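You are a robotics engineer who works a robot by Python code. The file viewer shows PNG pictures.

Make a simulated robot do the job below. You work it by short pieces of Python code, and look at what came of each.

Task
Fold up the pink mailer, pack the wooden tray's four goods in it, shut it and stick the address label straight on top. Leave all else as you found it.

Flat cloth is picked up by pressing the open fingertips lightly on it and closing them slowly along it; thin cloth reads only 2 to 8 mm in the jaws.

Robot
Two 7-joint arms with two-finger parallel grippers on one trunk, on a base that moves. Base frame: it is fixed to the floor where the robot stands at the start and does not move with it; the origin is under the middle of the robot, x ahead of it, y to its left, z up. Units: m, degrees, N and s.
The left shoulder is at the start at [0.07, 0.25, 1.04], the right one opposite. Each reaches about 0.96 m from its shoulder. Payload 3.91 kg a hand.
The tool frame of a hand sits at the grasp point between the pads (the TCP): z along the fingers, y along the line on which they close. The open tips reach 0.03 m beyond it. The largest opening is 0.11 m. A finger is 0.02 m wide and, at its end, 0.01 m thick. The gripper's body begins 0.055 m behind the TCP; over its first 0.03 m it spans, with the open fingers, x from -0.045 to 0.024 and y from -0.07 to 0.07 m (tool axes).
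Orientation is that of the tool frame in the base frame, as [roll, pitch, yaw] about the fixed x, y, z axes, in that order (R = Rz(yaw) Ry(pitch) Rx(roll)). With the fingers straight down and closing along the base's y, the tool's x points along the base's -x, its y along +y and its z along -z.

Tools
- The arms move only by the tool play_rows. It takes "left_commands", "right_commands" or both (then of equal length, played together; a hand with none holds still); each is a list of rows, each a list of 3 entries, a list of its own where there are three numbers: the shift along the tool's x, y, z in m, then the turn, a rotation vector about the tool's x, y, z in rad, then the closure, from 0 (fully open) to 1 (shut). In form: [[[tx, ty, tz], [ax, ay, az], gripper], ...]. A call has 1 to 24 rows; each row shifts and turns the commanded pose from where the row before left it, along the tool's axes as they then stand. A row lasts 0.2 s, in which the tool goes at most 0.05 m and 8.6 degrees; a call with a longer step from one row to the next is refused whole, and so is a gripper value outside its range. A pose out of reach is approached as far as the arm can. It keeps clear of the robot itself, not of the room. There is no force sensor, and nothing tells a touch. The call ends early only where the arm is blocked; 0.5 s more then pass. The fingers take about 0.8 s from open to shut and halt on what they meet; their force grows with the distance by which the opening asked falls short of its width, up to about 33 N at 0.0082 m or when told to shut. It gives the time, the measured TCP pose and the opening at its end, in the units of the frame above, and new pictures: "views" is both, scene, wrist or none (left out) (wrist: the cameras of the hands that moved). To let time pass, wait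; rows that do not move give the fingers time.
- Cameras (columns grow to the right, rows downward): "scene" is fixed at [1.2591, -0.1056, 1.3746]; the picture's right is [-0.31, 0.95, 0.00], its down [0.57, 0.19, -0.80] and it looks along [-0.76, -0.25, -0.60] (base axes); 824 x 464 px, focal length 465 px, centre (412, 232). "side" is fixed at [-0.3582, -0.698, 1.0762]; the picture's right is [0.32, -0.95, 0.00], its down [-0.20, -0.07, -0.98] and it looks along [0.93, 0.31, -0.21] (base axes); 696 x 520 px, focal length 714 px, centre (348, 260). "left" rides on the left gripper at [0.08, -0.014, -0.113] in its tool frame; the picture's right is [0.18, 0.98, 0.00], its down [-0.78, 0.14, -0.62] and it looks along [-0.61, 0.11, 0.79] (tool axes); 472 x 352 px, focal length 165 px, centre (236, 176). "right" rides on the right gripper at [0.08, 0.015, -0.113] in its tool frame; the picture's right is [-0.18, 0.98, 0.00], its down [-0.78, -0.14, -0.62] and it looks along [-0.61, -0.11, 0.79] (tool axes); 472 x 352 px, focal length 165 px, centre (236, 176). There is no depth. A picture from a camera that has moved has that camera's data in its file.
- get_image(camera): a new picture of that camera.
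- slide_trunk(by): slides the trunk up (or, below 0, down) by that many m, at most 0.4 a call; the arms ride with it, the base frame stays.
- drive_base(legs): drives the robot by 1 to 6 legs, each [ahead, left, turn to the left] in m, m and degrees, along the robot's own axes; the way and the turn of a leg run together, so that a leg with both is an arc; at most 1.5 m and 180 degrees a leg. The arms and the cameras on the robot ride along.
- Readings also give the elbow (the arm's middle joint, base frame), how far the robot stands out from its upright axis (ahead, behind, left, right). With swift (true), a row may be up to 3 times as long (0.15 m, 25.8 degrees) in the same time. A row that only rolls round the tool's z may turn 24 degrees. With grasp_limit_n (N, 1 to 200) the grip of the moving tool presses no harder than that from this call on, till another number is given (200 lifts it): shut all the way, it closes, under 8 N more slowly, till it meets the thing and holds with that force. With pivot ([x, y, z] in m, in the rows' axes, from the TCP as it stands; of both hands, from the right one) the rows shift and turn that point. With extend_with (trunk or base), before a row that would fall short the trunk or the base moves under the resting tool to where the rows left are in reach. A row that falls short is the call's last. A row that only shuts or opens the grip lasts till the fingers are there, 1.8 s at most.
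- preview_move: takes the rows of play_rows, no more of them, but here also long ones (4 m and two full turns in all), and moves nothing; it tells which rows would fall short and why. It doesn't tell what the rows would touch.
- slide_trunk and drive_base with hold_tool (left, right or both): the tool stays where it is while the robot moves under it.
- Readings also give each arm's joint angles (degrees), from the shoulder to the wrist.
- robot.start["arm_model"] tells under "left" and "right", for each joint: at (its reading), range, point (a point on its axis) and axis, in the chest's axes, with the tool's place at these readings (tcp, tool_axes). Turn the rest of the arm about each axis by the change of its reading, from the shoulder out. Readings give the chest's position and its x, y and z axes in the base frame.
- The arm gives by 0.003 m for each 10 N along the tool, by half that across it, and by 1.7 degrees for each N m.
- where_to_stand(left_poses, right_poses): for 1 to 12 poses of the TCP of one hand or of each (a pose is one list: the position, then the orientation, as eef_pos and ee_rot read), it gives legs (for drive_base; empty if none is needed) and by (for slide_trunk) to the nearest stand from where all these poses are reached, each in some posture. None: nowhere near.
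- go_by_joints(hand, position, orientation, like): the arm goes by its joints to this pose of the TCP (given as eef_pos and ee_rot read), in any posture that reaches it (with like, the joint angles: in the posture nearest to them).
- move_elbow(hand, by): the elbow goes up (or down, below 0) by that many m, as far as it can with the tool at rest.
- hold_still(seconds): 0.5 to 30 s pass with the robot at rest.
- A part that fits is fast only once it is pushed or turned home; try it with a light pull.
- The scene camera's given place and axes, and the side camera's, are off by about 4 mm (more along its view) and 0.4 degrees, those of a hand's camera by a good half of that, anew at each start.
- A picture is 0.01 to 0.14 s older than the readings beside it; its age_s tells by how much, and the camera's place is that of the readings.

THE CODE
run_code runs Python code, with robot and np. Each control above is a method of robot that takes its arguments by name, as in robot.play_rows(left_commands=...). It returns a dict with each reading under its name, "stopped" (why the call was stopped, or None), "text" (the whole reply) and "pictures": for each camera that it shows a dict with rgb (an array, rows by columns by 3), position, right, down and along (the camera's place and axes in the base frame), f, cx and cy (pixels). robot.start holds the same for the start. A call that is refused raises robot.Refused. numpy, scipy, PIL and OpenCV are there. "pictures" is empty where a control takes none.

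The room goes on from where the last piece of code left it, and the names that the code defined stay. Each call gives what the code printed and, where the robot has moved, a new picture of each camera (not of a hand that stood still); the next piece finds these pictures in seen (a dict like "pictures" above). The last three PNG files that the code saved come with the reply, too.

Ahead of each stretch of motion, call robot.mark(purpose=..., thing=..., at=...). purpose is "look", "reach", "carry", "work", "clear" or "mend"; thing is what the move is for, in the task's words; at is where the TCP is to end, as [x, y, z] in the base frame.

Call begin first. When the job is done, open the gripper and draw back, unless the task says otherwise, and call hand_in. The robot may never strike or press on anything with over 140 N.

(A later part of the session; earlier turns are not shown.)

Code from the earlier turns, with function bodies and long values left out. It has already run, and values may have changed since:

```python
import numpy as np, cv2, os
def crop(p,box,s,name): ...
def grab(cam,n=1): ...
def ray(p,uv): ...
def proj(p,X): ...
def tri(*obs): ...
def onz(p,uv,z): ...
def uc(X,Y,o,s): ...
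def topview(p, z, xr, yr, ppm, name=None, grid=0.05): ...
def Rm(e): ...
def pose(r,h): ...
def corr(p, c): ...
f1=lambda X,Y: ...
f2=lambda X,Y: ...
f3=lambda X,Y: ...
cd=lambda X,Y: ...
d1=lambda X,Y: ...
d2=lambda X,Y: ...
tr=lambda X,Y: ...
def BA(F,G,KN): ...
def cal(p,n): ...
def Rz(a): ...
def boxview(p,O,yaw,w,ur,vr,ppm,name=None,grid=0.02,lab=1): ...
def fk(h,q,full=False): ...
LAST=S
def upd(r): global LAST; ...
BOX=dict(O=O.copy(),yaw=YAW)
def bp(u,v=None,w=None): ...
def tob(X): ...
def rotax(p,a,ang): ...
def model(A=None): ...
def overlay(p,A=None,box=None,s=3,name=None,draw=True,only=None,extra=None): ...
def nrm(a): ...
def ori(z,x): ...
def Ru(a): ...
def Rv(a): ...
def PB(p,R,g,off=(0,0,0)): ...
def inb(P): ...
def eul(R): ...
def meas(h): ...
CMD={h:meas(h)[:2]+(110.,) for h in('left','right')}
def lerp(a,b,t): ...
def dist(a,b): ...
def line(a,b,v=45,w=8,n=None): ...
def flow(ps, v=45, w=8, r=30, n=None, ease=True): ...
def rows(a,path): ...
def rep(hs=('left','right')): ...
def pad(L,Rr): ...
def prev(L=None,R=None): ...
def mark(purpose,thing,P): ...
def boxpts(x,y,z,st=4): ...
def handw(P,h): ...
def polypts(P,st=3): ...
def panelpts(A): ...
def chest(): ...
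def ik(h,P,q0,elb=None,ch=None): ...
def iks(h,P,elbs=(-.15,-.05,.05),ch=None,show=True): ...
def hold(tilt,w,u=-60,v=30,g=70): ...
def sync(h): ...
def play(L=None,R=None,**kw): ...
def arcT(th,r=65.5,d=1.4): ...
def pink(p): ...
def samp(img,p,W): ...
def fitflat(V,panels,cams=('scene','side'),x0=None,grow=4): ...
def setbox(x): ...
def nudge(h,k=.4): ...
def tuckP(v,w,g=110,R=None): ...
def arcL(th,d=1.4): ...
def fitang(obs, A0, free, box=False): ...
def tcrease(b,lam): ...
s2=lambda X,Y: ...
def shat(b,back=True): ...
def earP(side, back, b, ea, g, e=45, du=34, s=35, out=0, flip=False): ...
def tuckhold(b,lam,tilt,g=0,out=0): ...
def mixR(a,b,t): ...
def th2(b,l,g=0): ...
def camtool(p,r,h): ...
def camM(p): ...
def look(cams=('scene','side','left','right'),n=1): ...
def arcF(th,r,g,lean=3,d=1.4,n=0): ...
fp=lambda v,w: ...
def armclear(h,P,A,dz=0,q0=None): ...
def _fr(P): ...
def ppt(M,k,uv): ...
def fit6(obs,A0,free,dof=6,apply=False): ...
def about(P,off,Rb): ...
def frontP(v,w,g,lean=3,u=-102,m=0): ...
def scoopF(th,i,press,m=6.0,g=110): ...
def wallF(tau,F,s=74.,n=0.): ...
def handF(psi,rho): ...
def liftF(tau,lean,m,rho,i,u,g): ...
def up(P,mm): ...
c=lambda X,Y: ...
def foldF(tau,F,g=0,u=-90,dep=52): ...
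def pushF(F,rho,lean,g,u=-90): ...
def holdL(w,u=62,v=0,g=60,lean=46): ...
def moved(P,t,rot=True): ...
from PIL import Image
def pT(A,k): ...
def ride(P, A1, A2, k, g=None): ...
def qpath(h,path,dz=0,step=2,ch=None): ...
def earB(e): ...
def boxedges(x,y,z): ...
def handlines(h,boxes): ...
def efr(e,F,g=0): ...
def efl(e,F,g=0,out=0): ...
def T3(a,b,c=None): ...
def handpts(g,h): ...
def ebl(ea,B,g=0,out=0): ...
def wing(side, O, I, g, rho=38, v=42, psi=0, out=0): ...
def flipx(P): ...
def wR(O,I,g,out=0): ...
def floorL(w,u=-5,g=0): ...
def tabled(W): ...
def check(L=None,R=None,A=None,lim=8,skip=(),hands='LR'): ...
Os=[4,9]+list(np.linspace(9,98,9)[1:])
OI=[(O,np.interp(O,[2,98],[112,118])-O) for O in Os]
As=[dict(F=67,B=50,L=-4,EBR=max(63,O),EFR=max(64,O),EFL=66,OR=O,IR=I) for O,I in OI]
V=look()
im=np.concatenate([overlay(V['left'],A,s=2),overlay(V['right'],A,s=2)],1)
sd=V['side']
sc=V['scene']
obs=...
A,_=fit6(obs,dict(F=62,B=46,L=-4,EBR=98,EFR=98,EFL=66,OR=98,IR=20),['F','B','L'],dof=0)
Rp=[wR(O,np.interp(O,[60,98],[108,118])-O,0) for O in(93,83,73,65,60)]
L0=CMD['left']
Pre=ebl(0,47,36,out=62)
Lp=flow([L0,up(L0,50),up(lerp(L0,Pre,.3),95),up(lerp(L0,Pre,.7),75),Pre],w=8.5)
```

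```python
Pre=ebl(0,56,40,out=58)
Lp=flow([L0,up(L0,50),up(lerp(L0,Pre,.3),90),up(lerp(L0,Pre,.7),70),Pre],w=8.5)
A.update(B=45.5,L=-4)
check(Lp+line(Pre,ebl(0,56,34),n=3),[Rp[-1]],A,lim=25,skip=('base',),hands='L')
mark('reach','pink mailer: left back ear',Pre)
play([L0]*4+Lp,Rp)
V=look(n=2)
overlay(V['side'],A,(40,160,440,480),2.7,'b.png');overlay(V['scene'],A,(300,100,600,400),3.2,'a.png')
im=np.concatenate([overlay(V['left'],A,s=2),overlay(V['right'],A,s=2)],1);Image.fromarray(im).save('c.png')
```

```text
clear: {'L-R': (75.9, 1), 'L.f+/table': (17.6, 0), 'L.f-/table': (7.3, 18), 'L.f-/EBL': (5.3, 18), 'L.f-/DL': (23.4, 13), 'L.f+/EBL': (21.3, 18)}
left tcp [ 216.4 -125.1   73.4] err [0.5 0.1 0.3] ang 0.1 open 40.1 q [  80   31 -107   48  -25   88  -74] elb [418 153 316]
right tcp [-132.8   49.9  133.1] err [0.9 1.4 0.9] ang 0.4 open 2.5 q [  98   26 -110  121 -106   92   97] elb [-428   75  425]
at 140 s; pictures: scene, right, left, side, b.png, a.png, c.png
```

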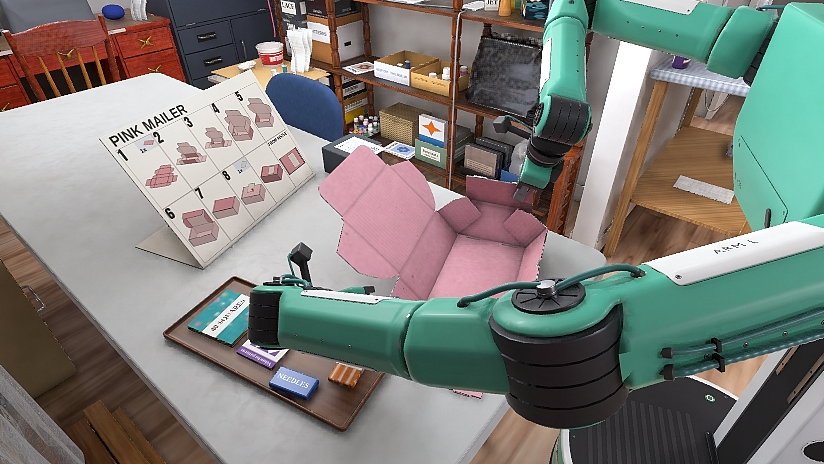

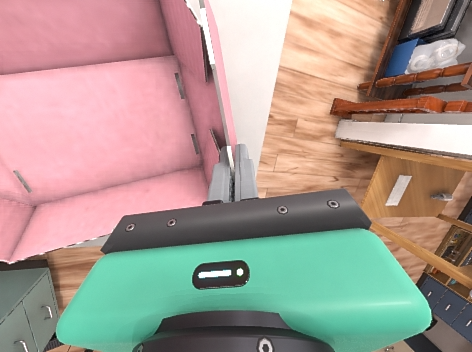

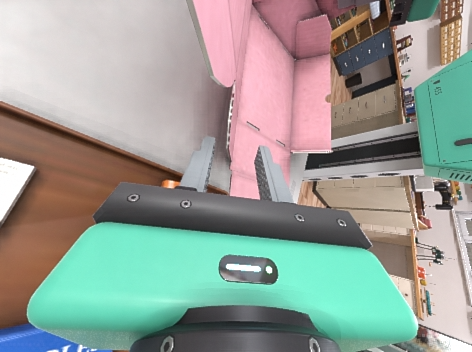

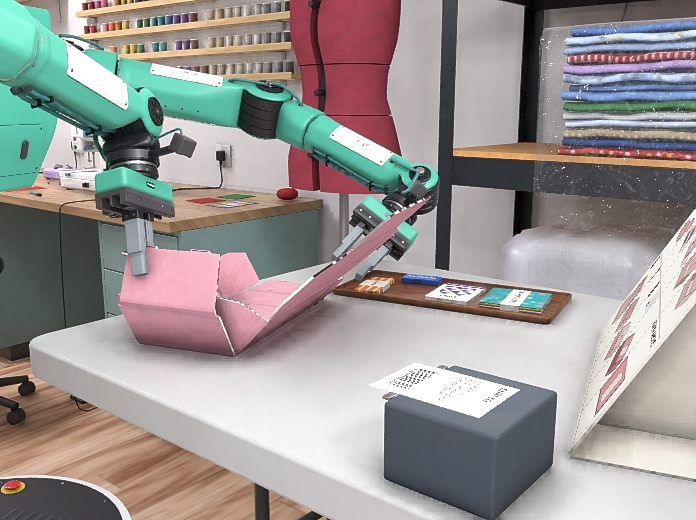

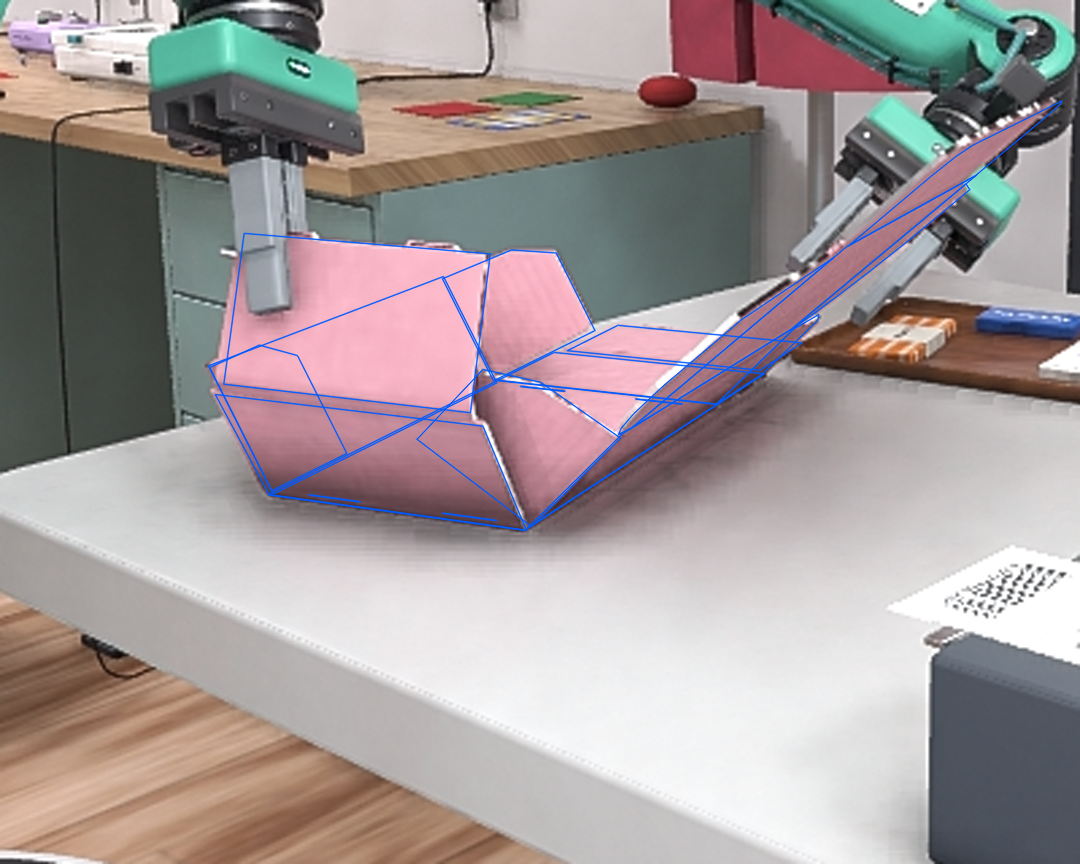

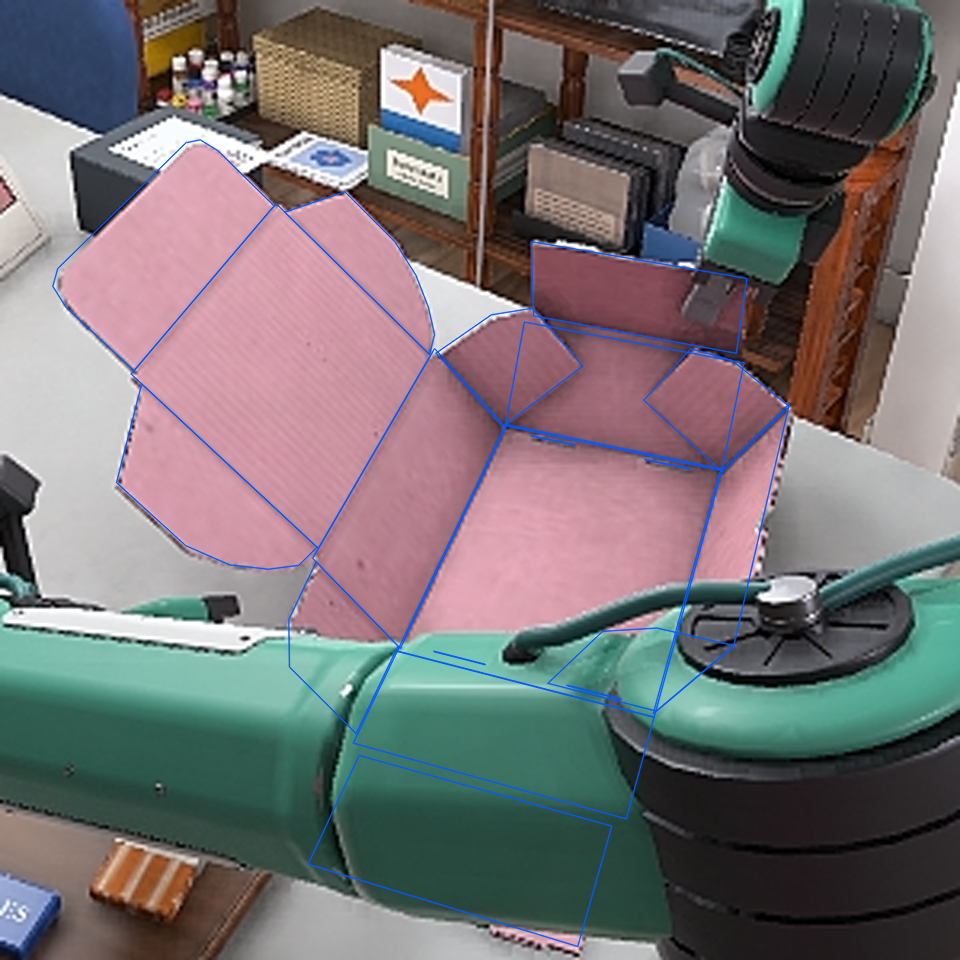

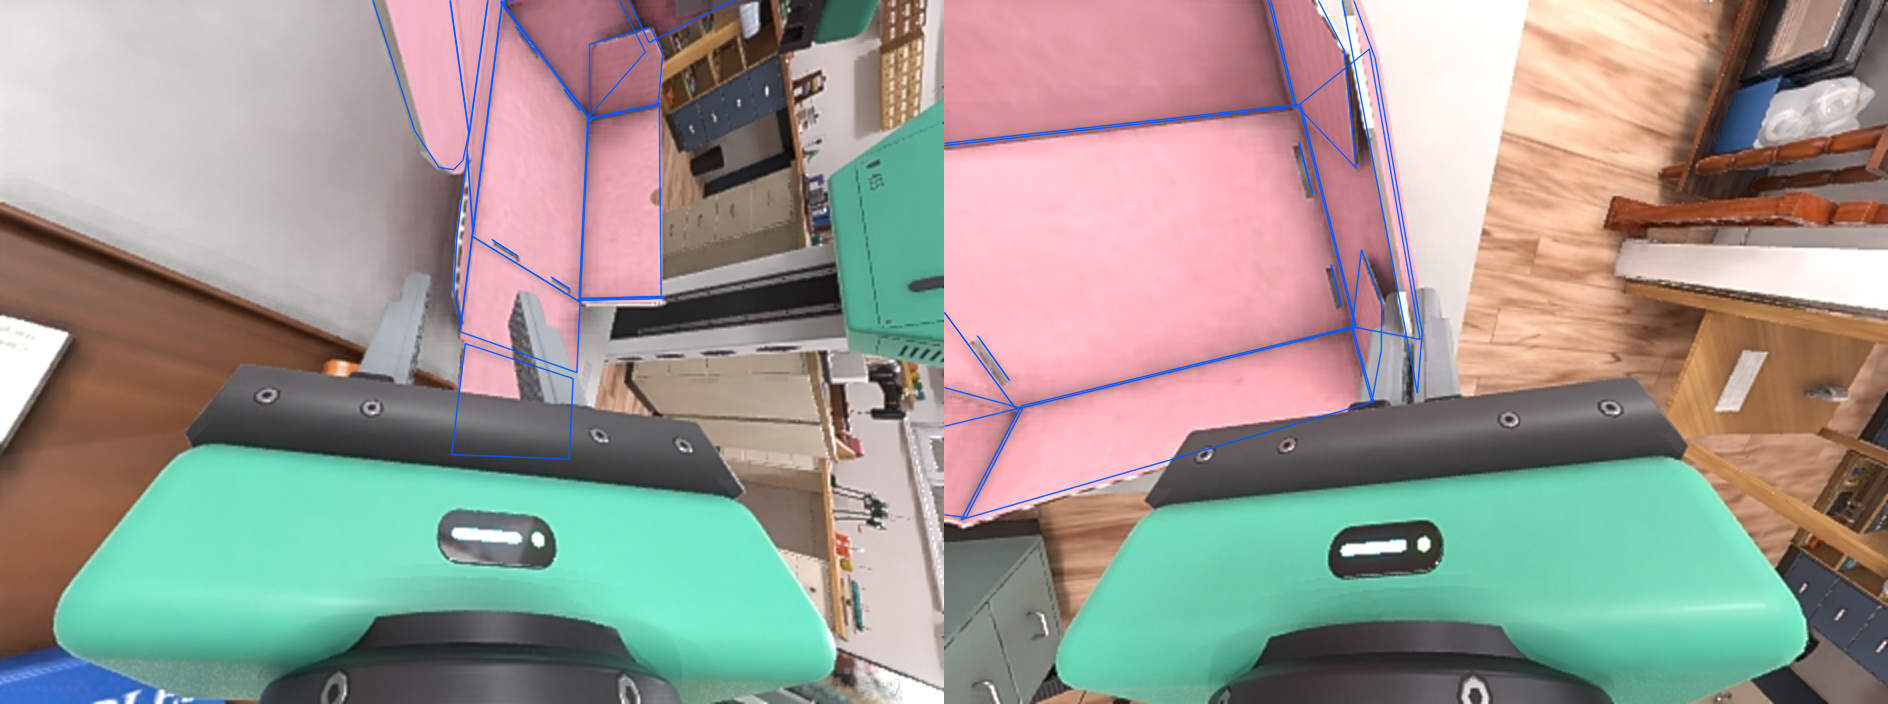

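```python
Lp=line(CMD['left'],ebl(0,56,32),n=3)+[ebl(0,56,0)]
mark('reach','pink mailer: left back ear',Lp[-1])
if play(Lp,None) and LAST['left_opening']>.001:
    EB=[(1,58),(4,64),(9,70),(15,75),(22,80),(29,84),(36,87),(40,88.5)]
    Lp=[ebl(e,B) for e,B in EB]
    print([round(dist(a,b)[1],1) for a,b in zip([CMD['left']]+Lp[:-1],Lp)])
    As=[{**A,'B':B,'EBL':e,'EBR':np.interp(B,[46,90],[70,88])} for e,B in EB]
    check(Lp,None,As,lim=15,skip=('EBL','IR'))
    mark('work','pink mailer: back wall and left back ear',Lp[-1])
    play(Lp,None)
V=look(n=2);A=As[-1];rep()
overlay(V['side'],A,(40,120,440,440),2.7,'b.png');overlay(V['scene'],A,(300,100,600,400),3.2,'a.png')
im=np.concatenate([overlay(V['left'],A,s=2),overlay(V['right'],A,s=2)],1);Image.fromarray(im).save('c.png')
```

```text
left tcp [ 171.2 -104.7   43.2] err [-0.3 -0.4  1. ] ang 0.4 open 2.3 q [  78   30 -108   54  -25   80  -73] elb [415 150 302]
[np.float64(2.2), np.float64(6.7), np.float64(7.8), np.float64(7.8), np.float64(8.6), np.float64(8.1), np.float64(7.6), np.float64(4.3)]
clear: {'L-R': (218.4, 7)}
left tcp [158.3 -39.9  54.4] err [ 0.4 -0.8  2.3] ang 0.5 open 2.2 q [ 105   40 -146  109  -46  -10  -40] elb [478 196 451]
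left tcp [158.3 -39.9  54.4] err [ 0.4 -0.8  2.3] ang 0.5 open 2.2 q [ 105   40 -146  109  -46  -10  -40] elb [478 196 451]
right tcp [-134.5   49.1  132.7] err [-0.8  0.6  0.5] ang 0.3 open 2.5 q [  98   27 -111  121 -106   91   97] elb [-432   74  425]
at 144 s; pictures: scene, left, side, b.png, a.png, c.png
```

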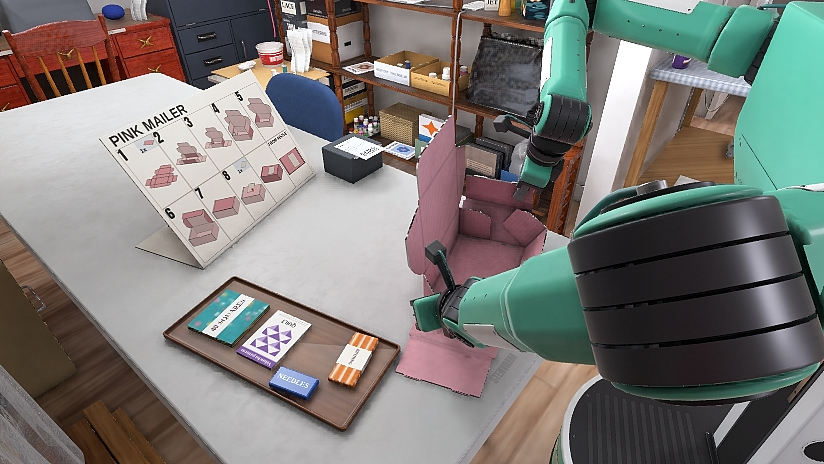

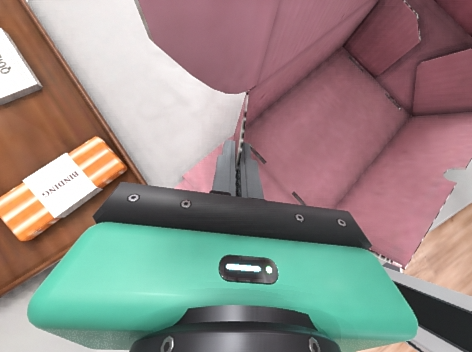

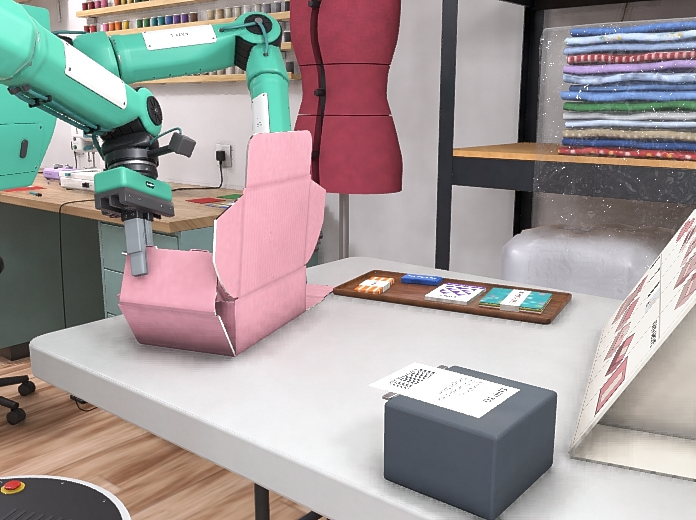

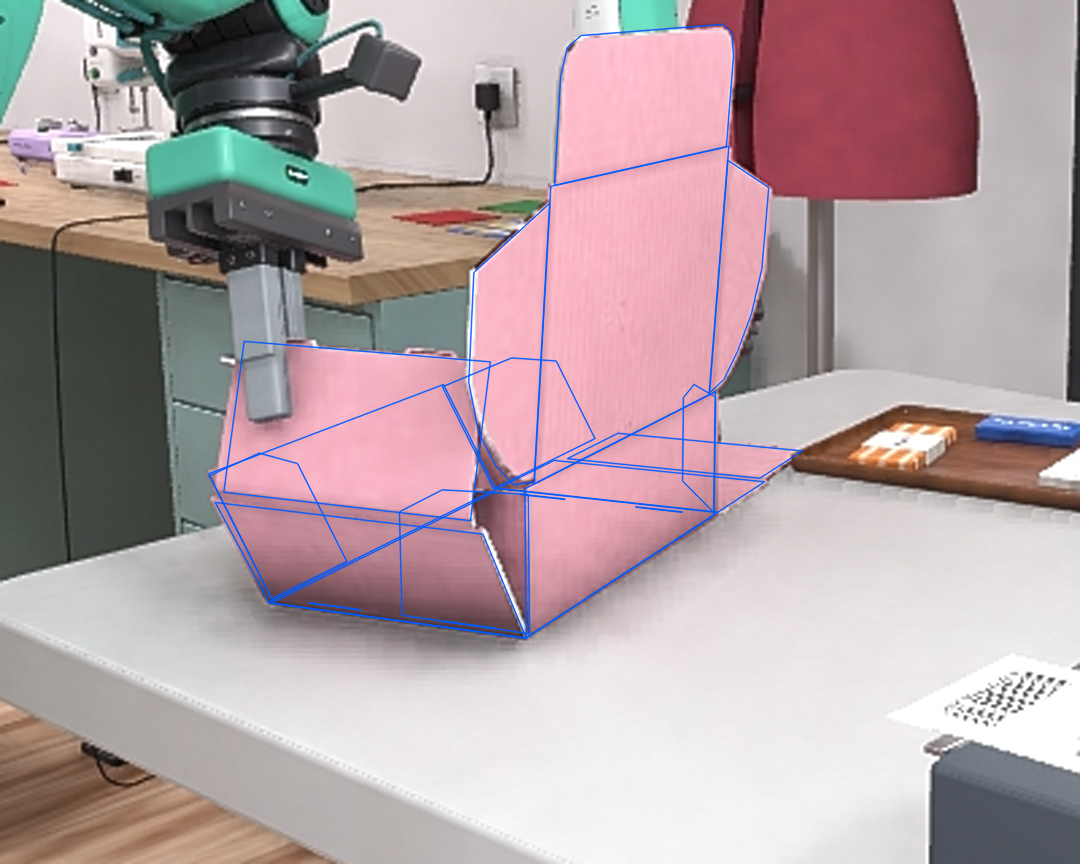

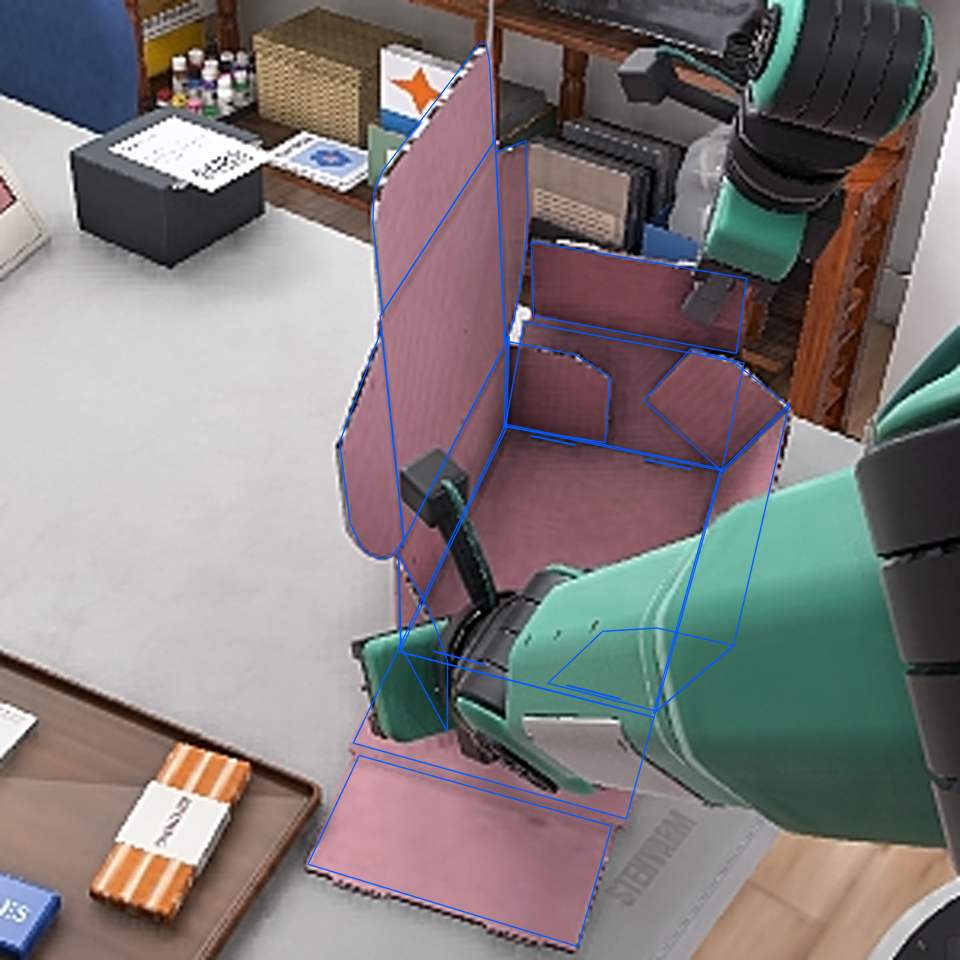

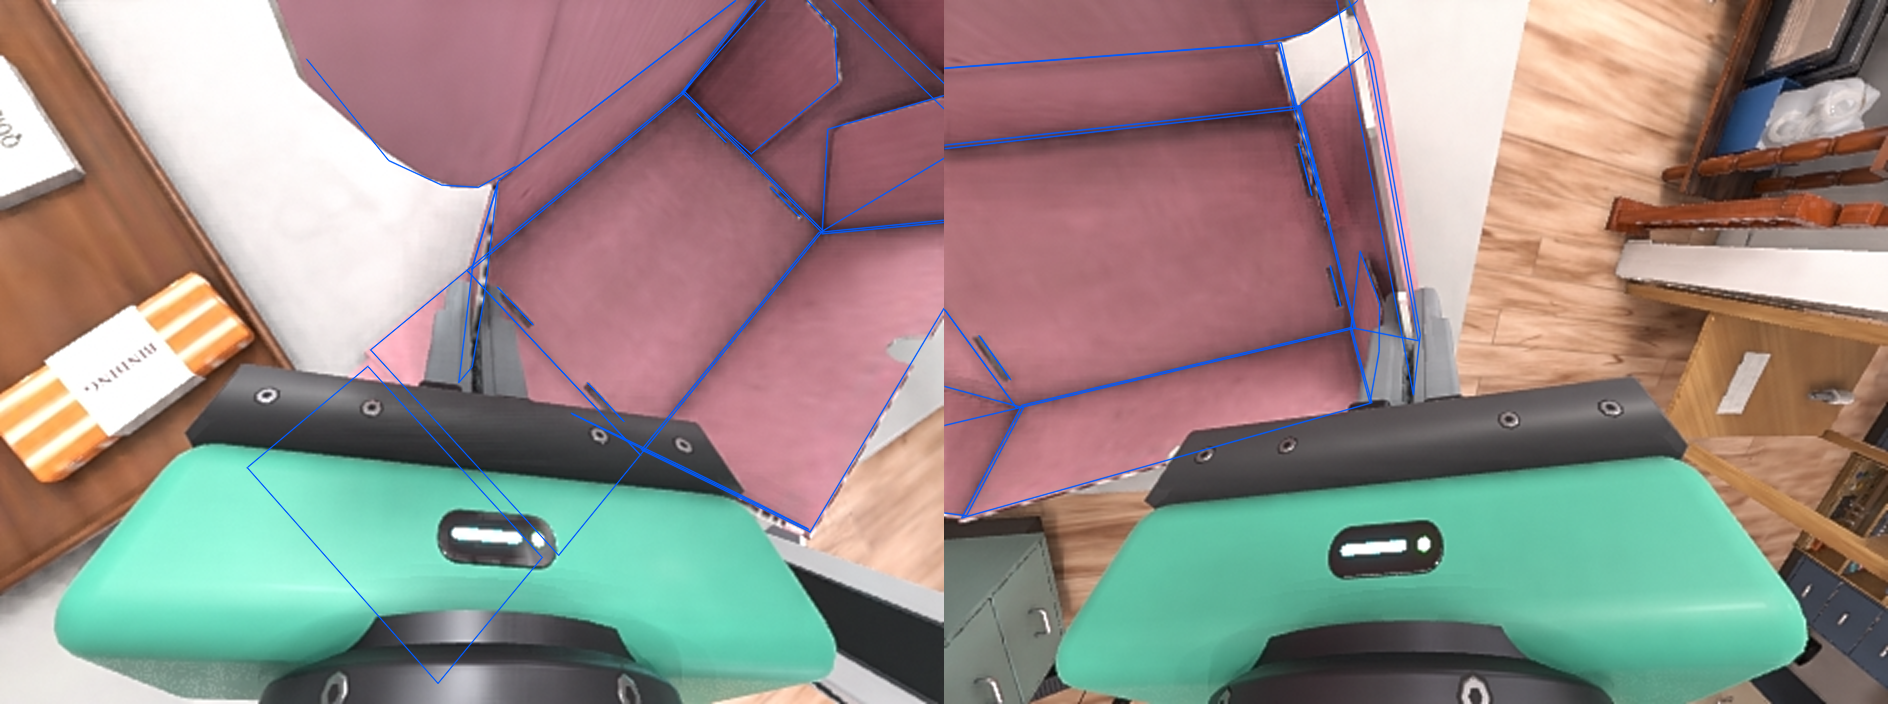

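```python
def rs(f,keys,w=8.2,v=40):
    # resample a keyed path so each row stays in the limits
    keys=np.array(keys,float);t=np.linspace(0,len(keys)-1,40*len(keys));K=np.stack([np.interp(t,np.arange(len(keys)),keys[:,j]) for j in range(keys.shape[1])],1)
    Ps=[f(*k) for k in K];s=np.cumsum([0]+[max(dist(a,b)[0]/v,dist(a,b)[1]/w)+1e-7 for a,b in zip(Ps[:-1],Ps[1:])])
    n=int(np.ceil(s[-1]));ks=[[np.interp(x,s,K[:,j]) for j in range(K.shape[1])] for x in np.linspace(0,s[-1],n+1)[1:]]
    return [f(*k) for k in ks],ks
L1,k1=rs(ebl,[(40,88.5),(55,78),(70,74),(100,73),(122,75)])
L2,k2=rs(ebl,[(122,75),(100,73),(70,74),(55,78),(45,85),(44,88.5)])
As=[{**A,'B':B,'EBL':e} for e,B in k1+k2];print(len(L1),len(L2))
check(L1+L2,None,As,lim=20,skip=('EBL','IR'),hands='L');prev(L1+L2,None)
```

```text
11 11
clear: {'L-R': (1.7, 10), 'L.body/EFL': (11.8, 20), 'L.box/EFL': (14.5, 17), 'L.f+/B': (19.0, 10)}
preview: every row is in reach
at 144 s; pictures: scene, side
```

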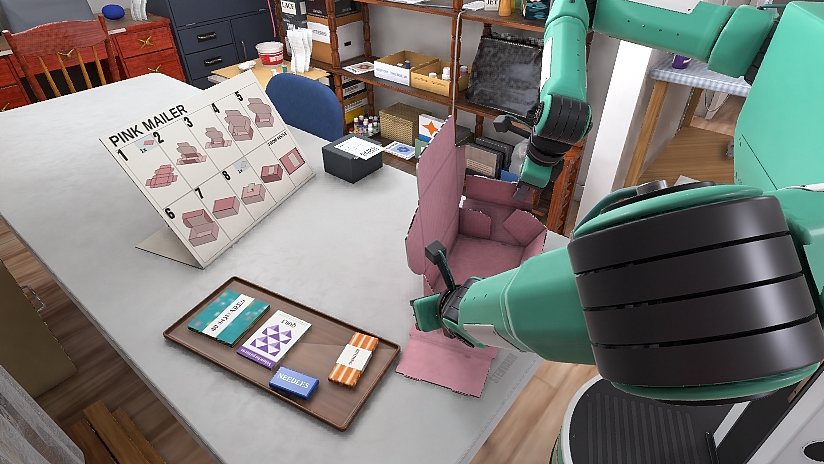

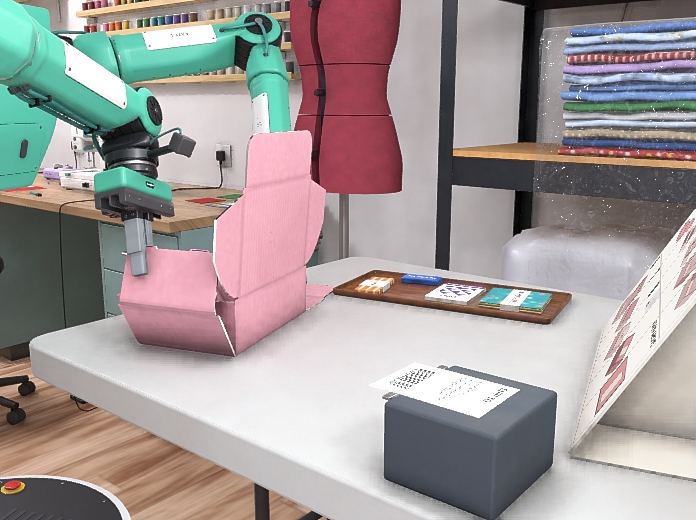

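```python
L1,k1=rs(ebl,[(40,88.5),(55,79),(70,75),(108,75)])
L2,k2=rs(ebl,[(108,75),(70,75),(55,78),(45,84),(44,88.5)])
As=[{**A,'B':B,'EBL':e} for e,B in k1+k2]
check(L1+L2,None,As,lim=20,skip=('EBL','IR'),hands='L')
mark('work','pink mailer: left back ear',L2[-1])
play(L1+L2,None)
V=look(n=2);A=As[-1];rep()
overlay(V['side'],A,(40,120,440,440),2.7,'b.png');overlay(V['scene'],A,(300,100,600,400),3.2,'a.png')
im=np.concatenate([overlay(V['left'],A,s=2),overlay(V['right'],A,s=2)],1);Image.fromarray(im).save('c.png')
```

```text
clear: {'L-R': (28.5, 8), 'L.body/EFL': (12.1, 0), 'L.box/EFL': (11.7, 11)}
left tcp [153.5 -35.9  54.5] err [-1.8  0.2  2.3] ang 0.5 open 2.2 q [  91   50 -125  111   27  -14 -120] elb [523 234 381]
left tcp [153.5 -35.9  54.5] err [-1.8  0.2  2.3] ang 0.5 open 2.2 q [  91   50 -125  111   27  -14 -120] elb [523 234 381]
right tcp [-134.1   49.3  133.1] err [-0.4  0.8  0.9] ang 0.4 open 2.5 q [  98   26 -112  121 -106   91   97] elb [-428   73  431]
at 148 s; pictures: scene, left, side, b.png, a.png, c.png
```

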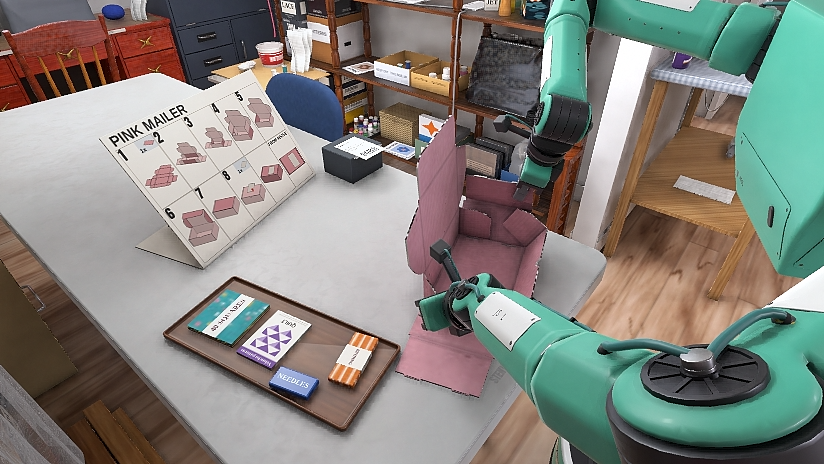

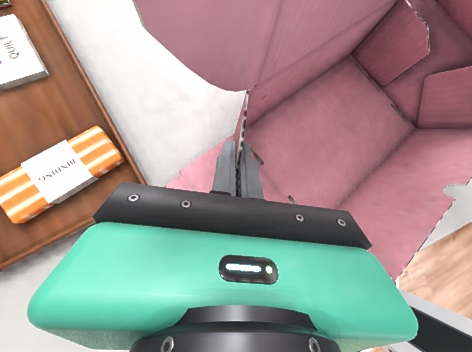

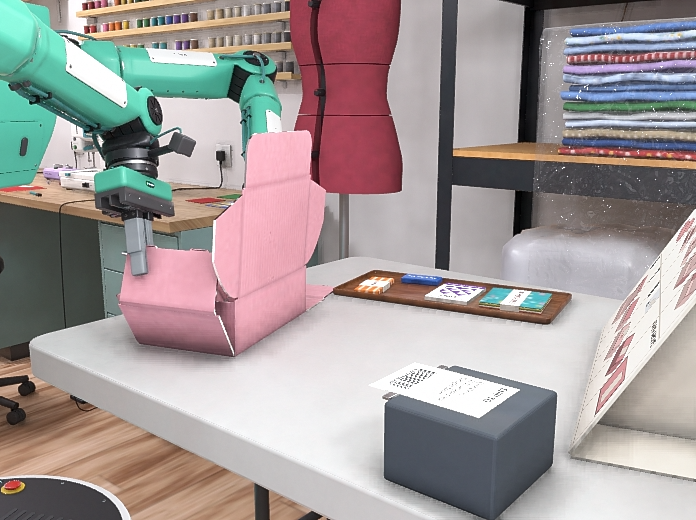

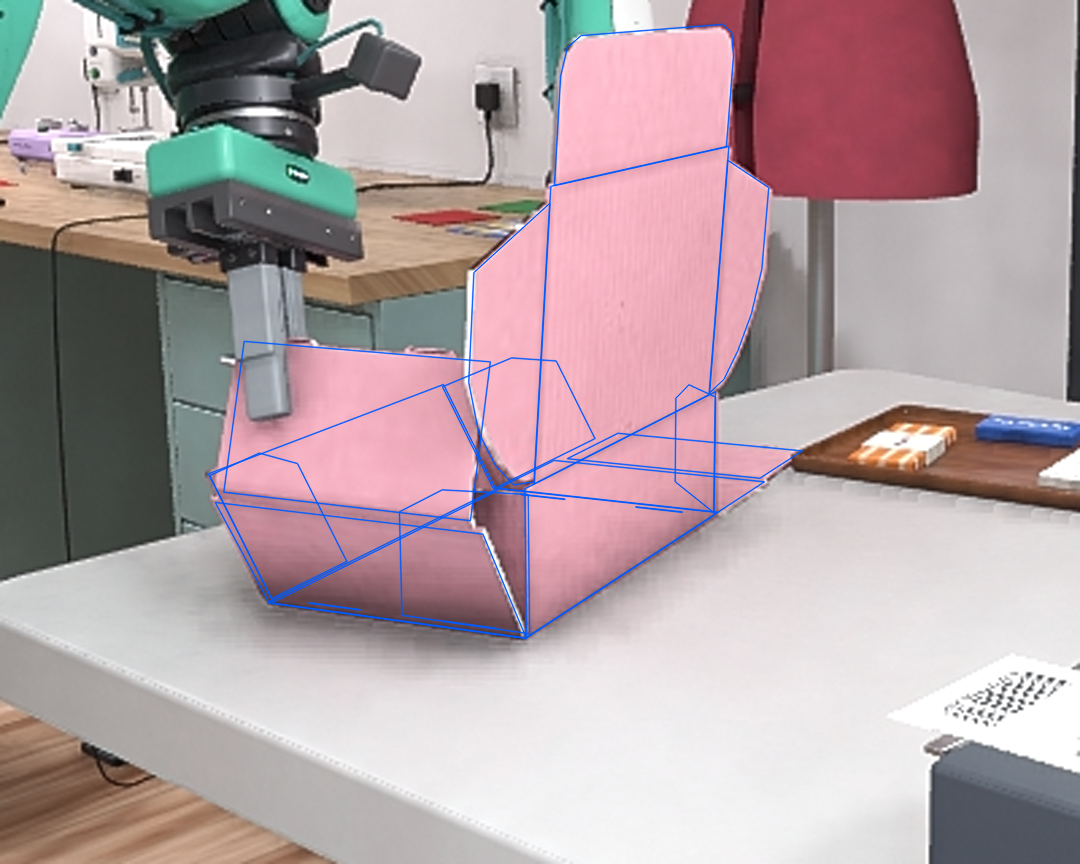

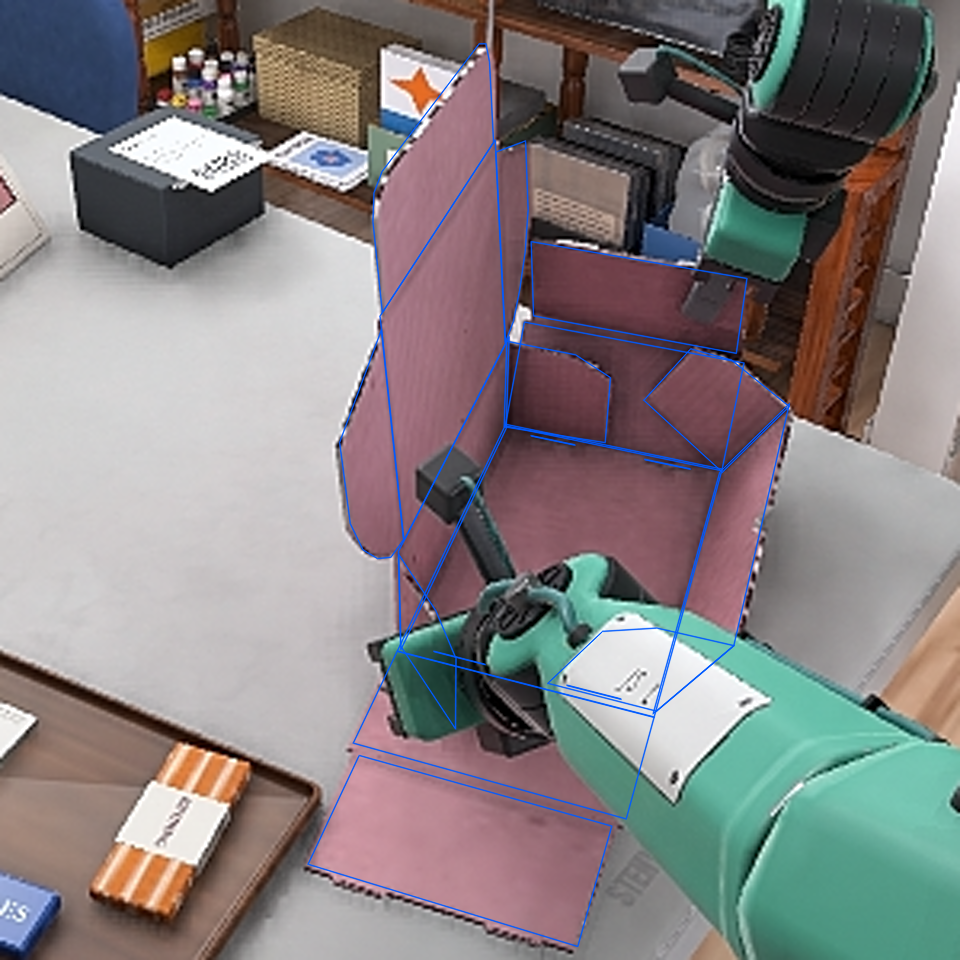

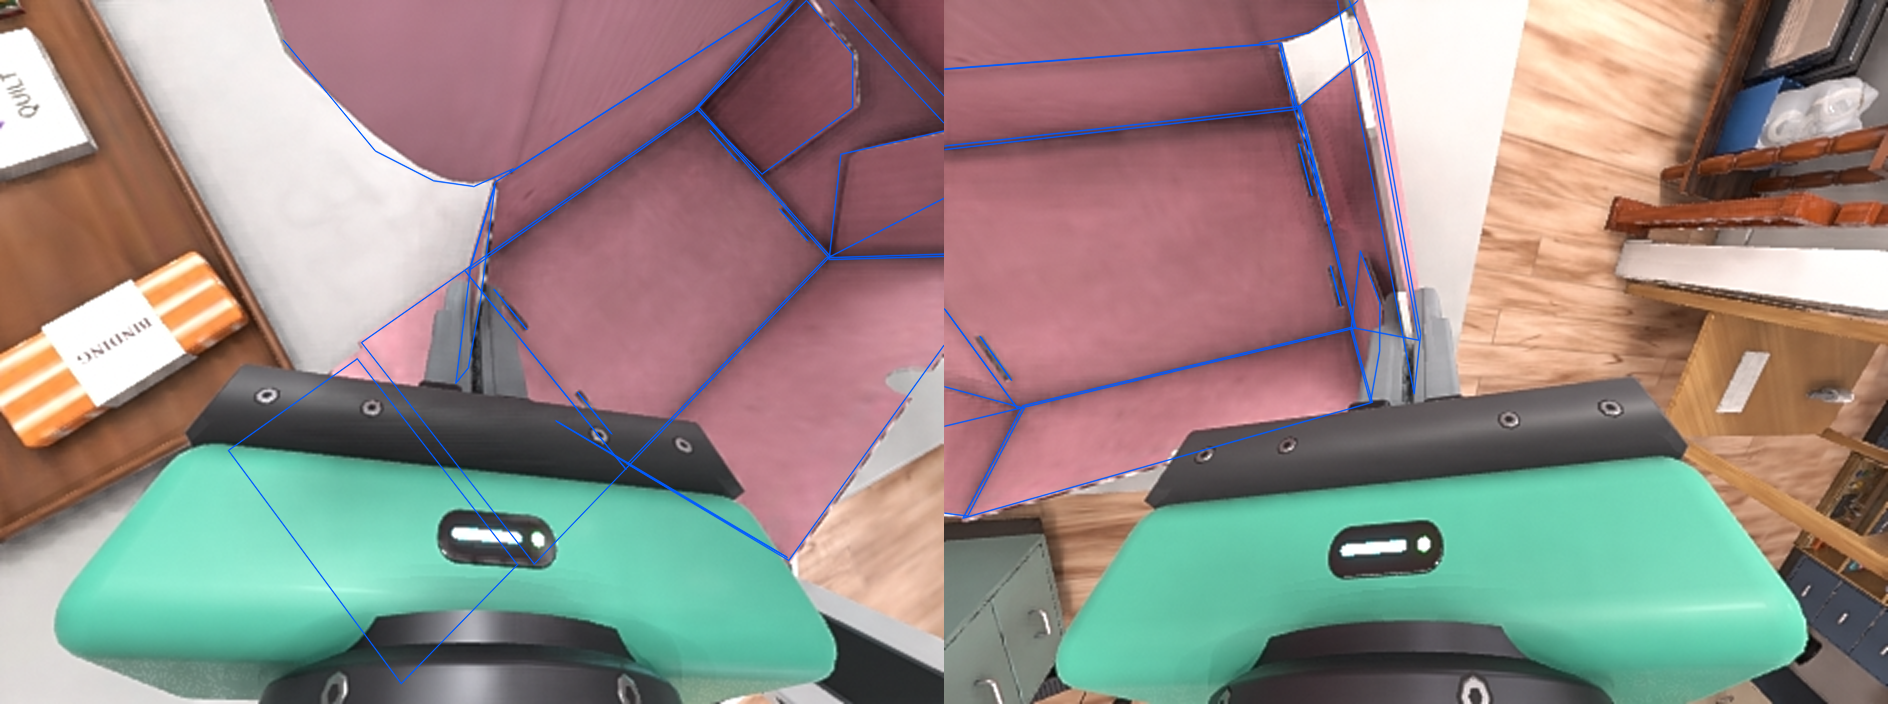

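```python
def efr2(e,F,g=0,out=0): return earP(-1,0,F,e,g,e=86,du=30,s=56,out=out,flip=True)
R0=CMD['right'];p,R,g=inb(R0)
Ra=PB(p+[-5,0,0],R,26);R1=PB(p-R[:,2]*50+[-9,0,0],R,28)
Pre=efr2(70,62,30,out=36)
print(dist(R1,Pre),inb(Pre)[0],inb(R1)[0])
R2=PB(inb(Pre)[0]+[0,38,50],inb(Pre)[1],30)
Rp=[Ra]+flow([Ra,R1,R2,Pre],w=8.4,r=20)
A.update(OR=54,IR=50,EFR=70)
check(None,Rp[2:]+[efr2(70,62,20),efr2(80,70),efr2(88,80),efr2(92,88)],[A]*(len(Rp)-1)+[{**A,'EFR':e,'F':F} for e,F in((80,70),(88,80),(92,88))],lim=20,skip=('EFR',),hands='R')
prev(None,Rp+[efr2(70,62,20),efr2(80,70),efr2(88,80),efr2(92,88)]);print(len(Rp))
qpath('right',Rp+[efr2(70,62,20),efr2(80,70),efr2(88,80),efr2(92,88)])
```

```text
(np.float64(70.44727075584498), np.float64(33.306257521980285)) [-125.3352  103.4892  121.5435] [-127.9614   61.6051  178.1265]
clear: {'L-R': (196.6, 9), 'R.f+/IR': (11.4, 7), 'R.f+/OR': (13.4, 6), 'R.f-/F': (19.7, 9), 'R.body/IR': (2.8, 9), 'R.box/IR': (16.1, 9)}
preview: every row is in reach
8
0 [  98   27 -112  121 -107   90   96] err 0.0 [-431   77  431]
2 [  97   29 -104  126 -104   95  102] err 0.0 [-441   81  431]
4 [  98   32 -105  136 -111   89  122] err 0.0 [-461   90  431]
6 [  98   33 -114  139 -124   80  136] err 0.0 [-465   92  431]
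8 [  98   30 -123  132 -130   72  137] err 0.0 [-448   84  431]
10 [  98   30 -118  119 -102   66   97] err 0.0 [-452   86  431]
11 [  98   29 -118  113  -90   66   83] err 0.0 [-445   83  431]
at 148 s; pictures: scene, side
```

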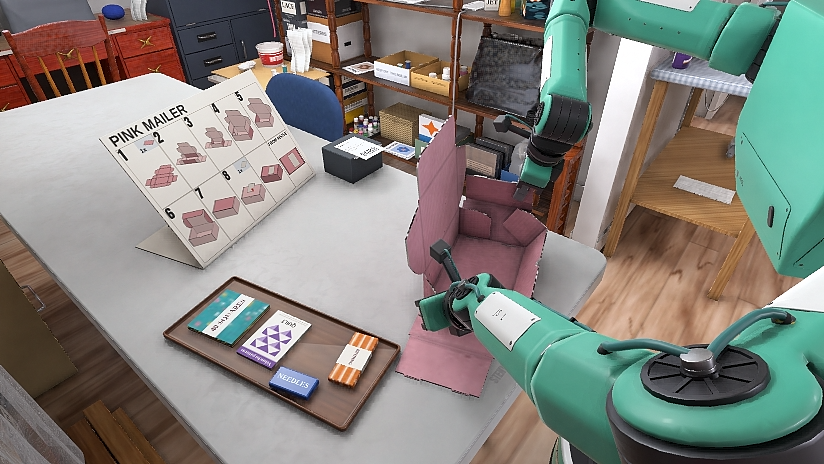

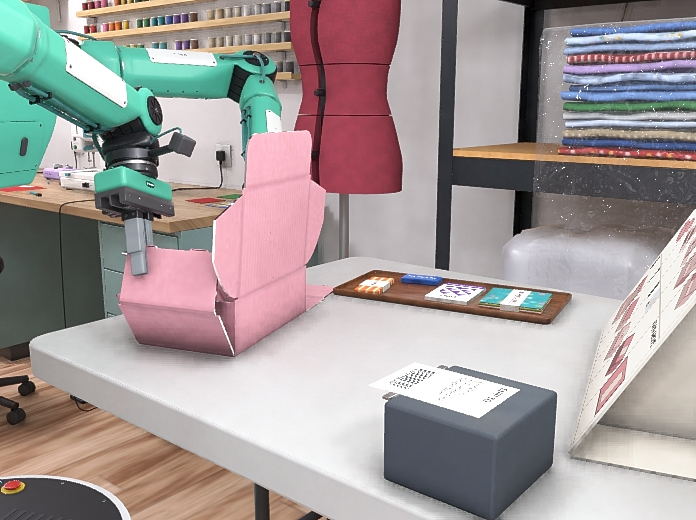

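```python
mark('reach','pink mailer: right front ear',Pre)
play(None,Rp)
V=look(n=2);rep()
overlay(V['side'],A,(40,120,440,440),2.7,'b.png');overlay(V['scene'],A,(380,130,580,330),5,'a.png')
im=np.concatenate([overlay(V['left'],A,s=2),overlay(V['right'],A,s=2)],1);Image.fromarray(im).save('c.png')
```

```text
right tcp [-126.1  105.2  123.8] err [-0.8  1.7  2.3] ang 0.2 open 29.3 q [  90   35 -109  137 -127   84  131] elb [-481   96  384]
left tcp [153.4 -35.9  54.5] err [-1.9  0.2  2.3] ang 0.4 open 2.2 q [  91   50 -125  111   27  -14 -120] elb [521 233 381]
right tcp [-126.1  105.2  123.8] err [-0.8  1.7  2.3] ang 0.2 open 29.3 q [  90   35 -109  137 -127   84  131] elb [-481   96  384]
at 150 s; pictures: scene, right, side, b.png, a.png, c.png
```

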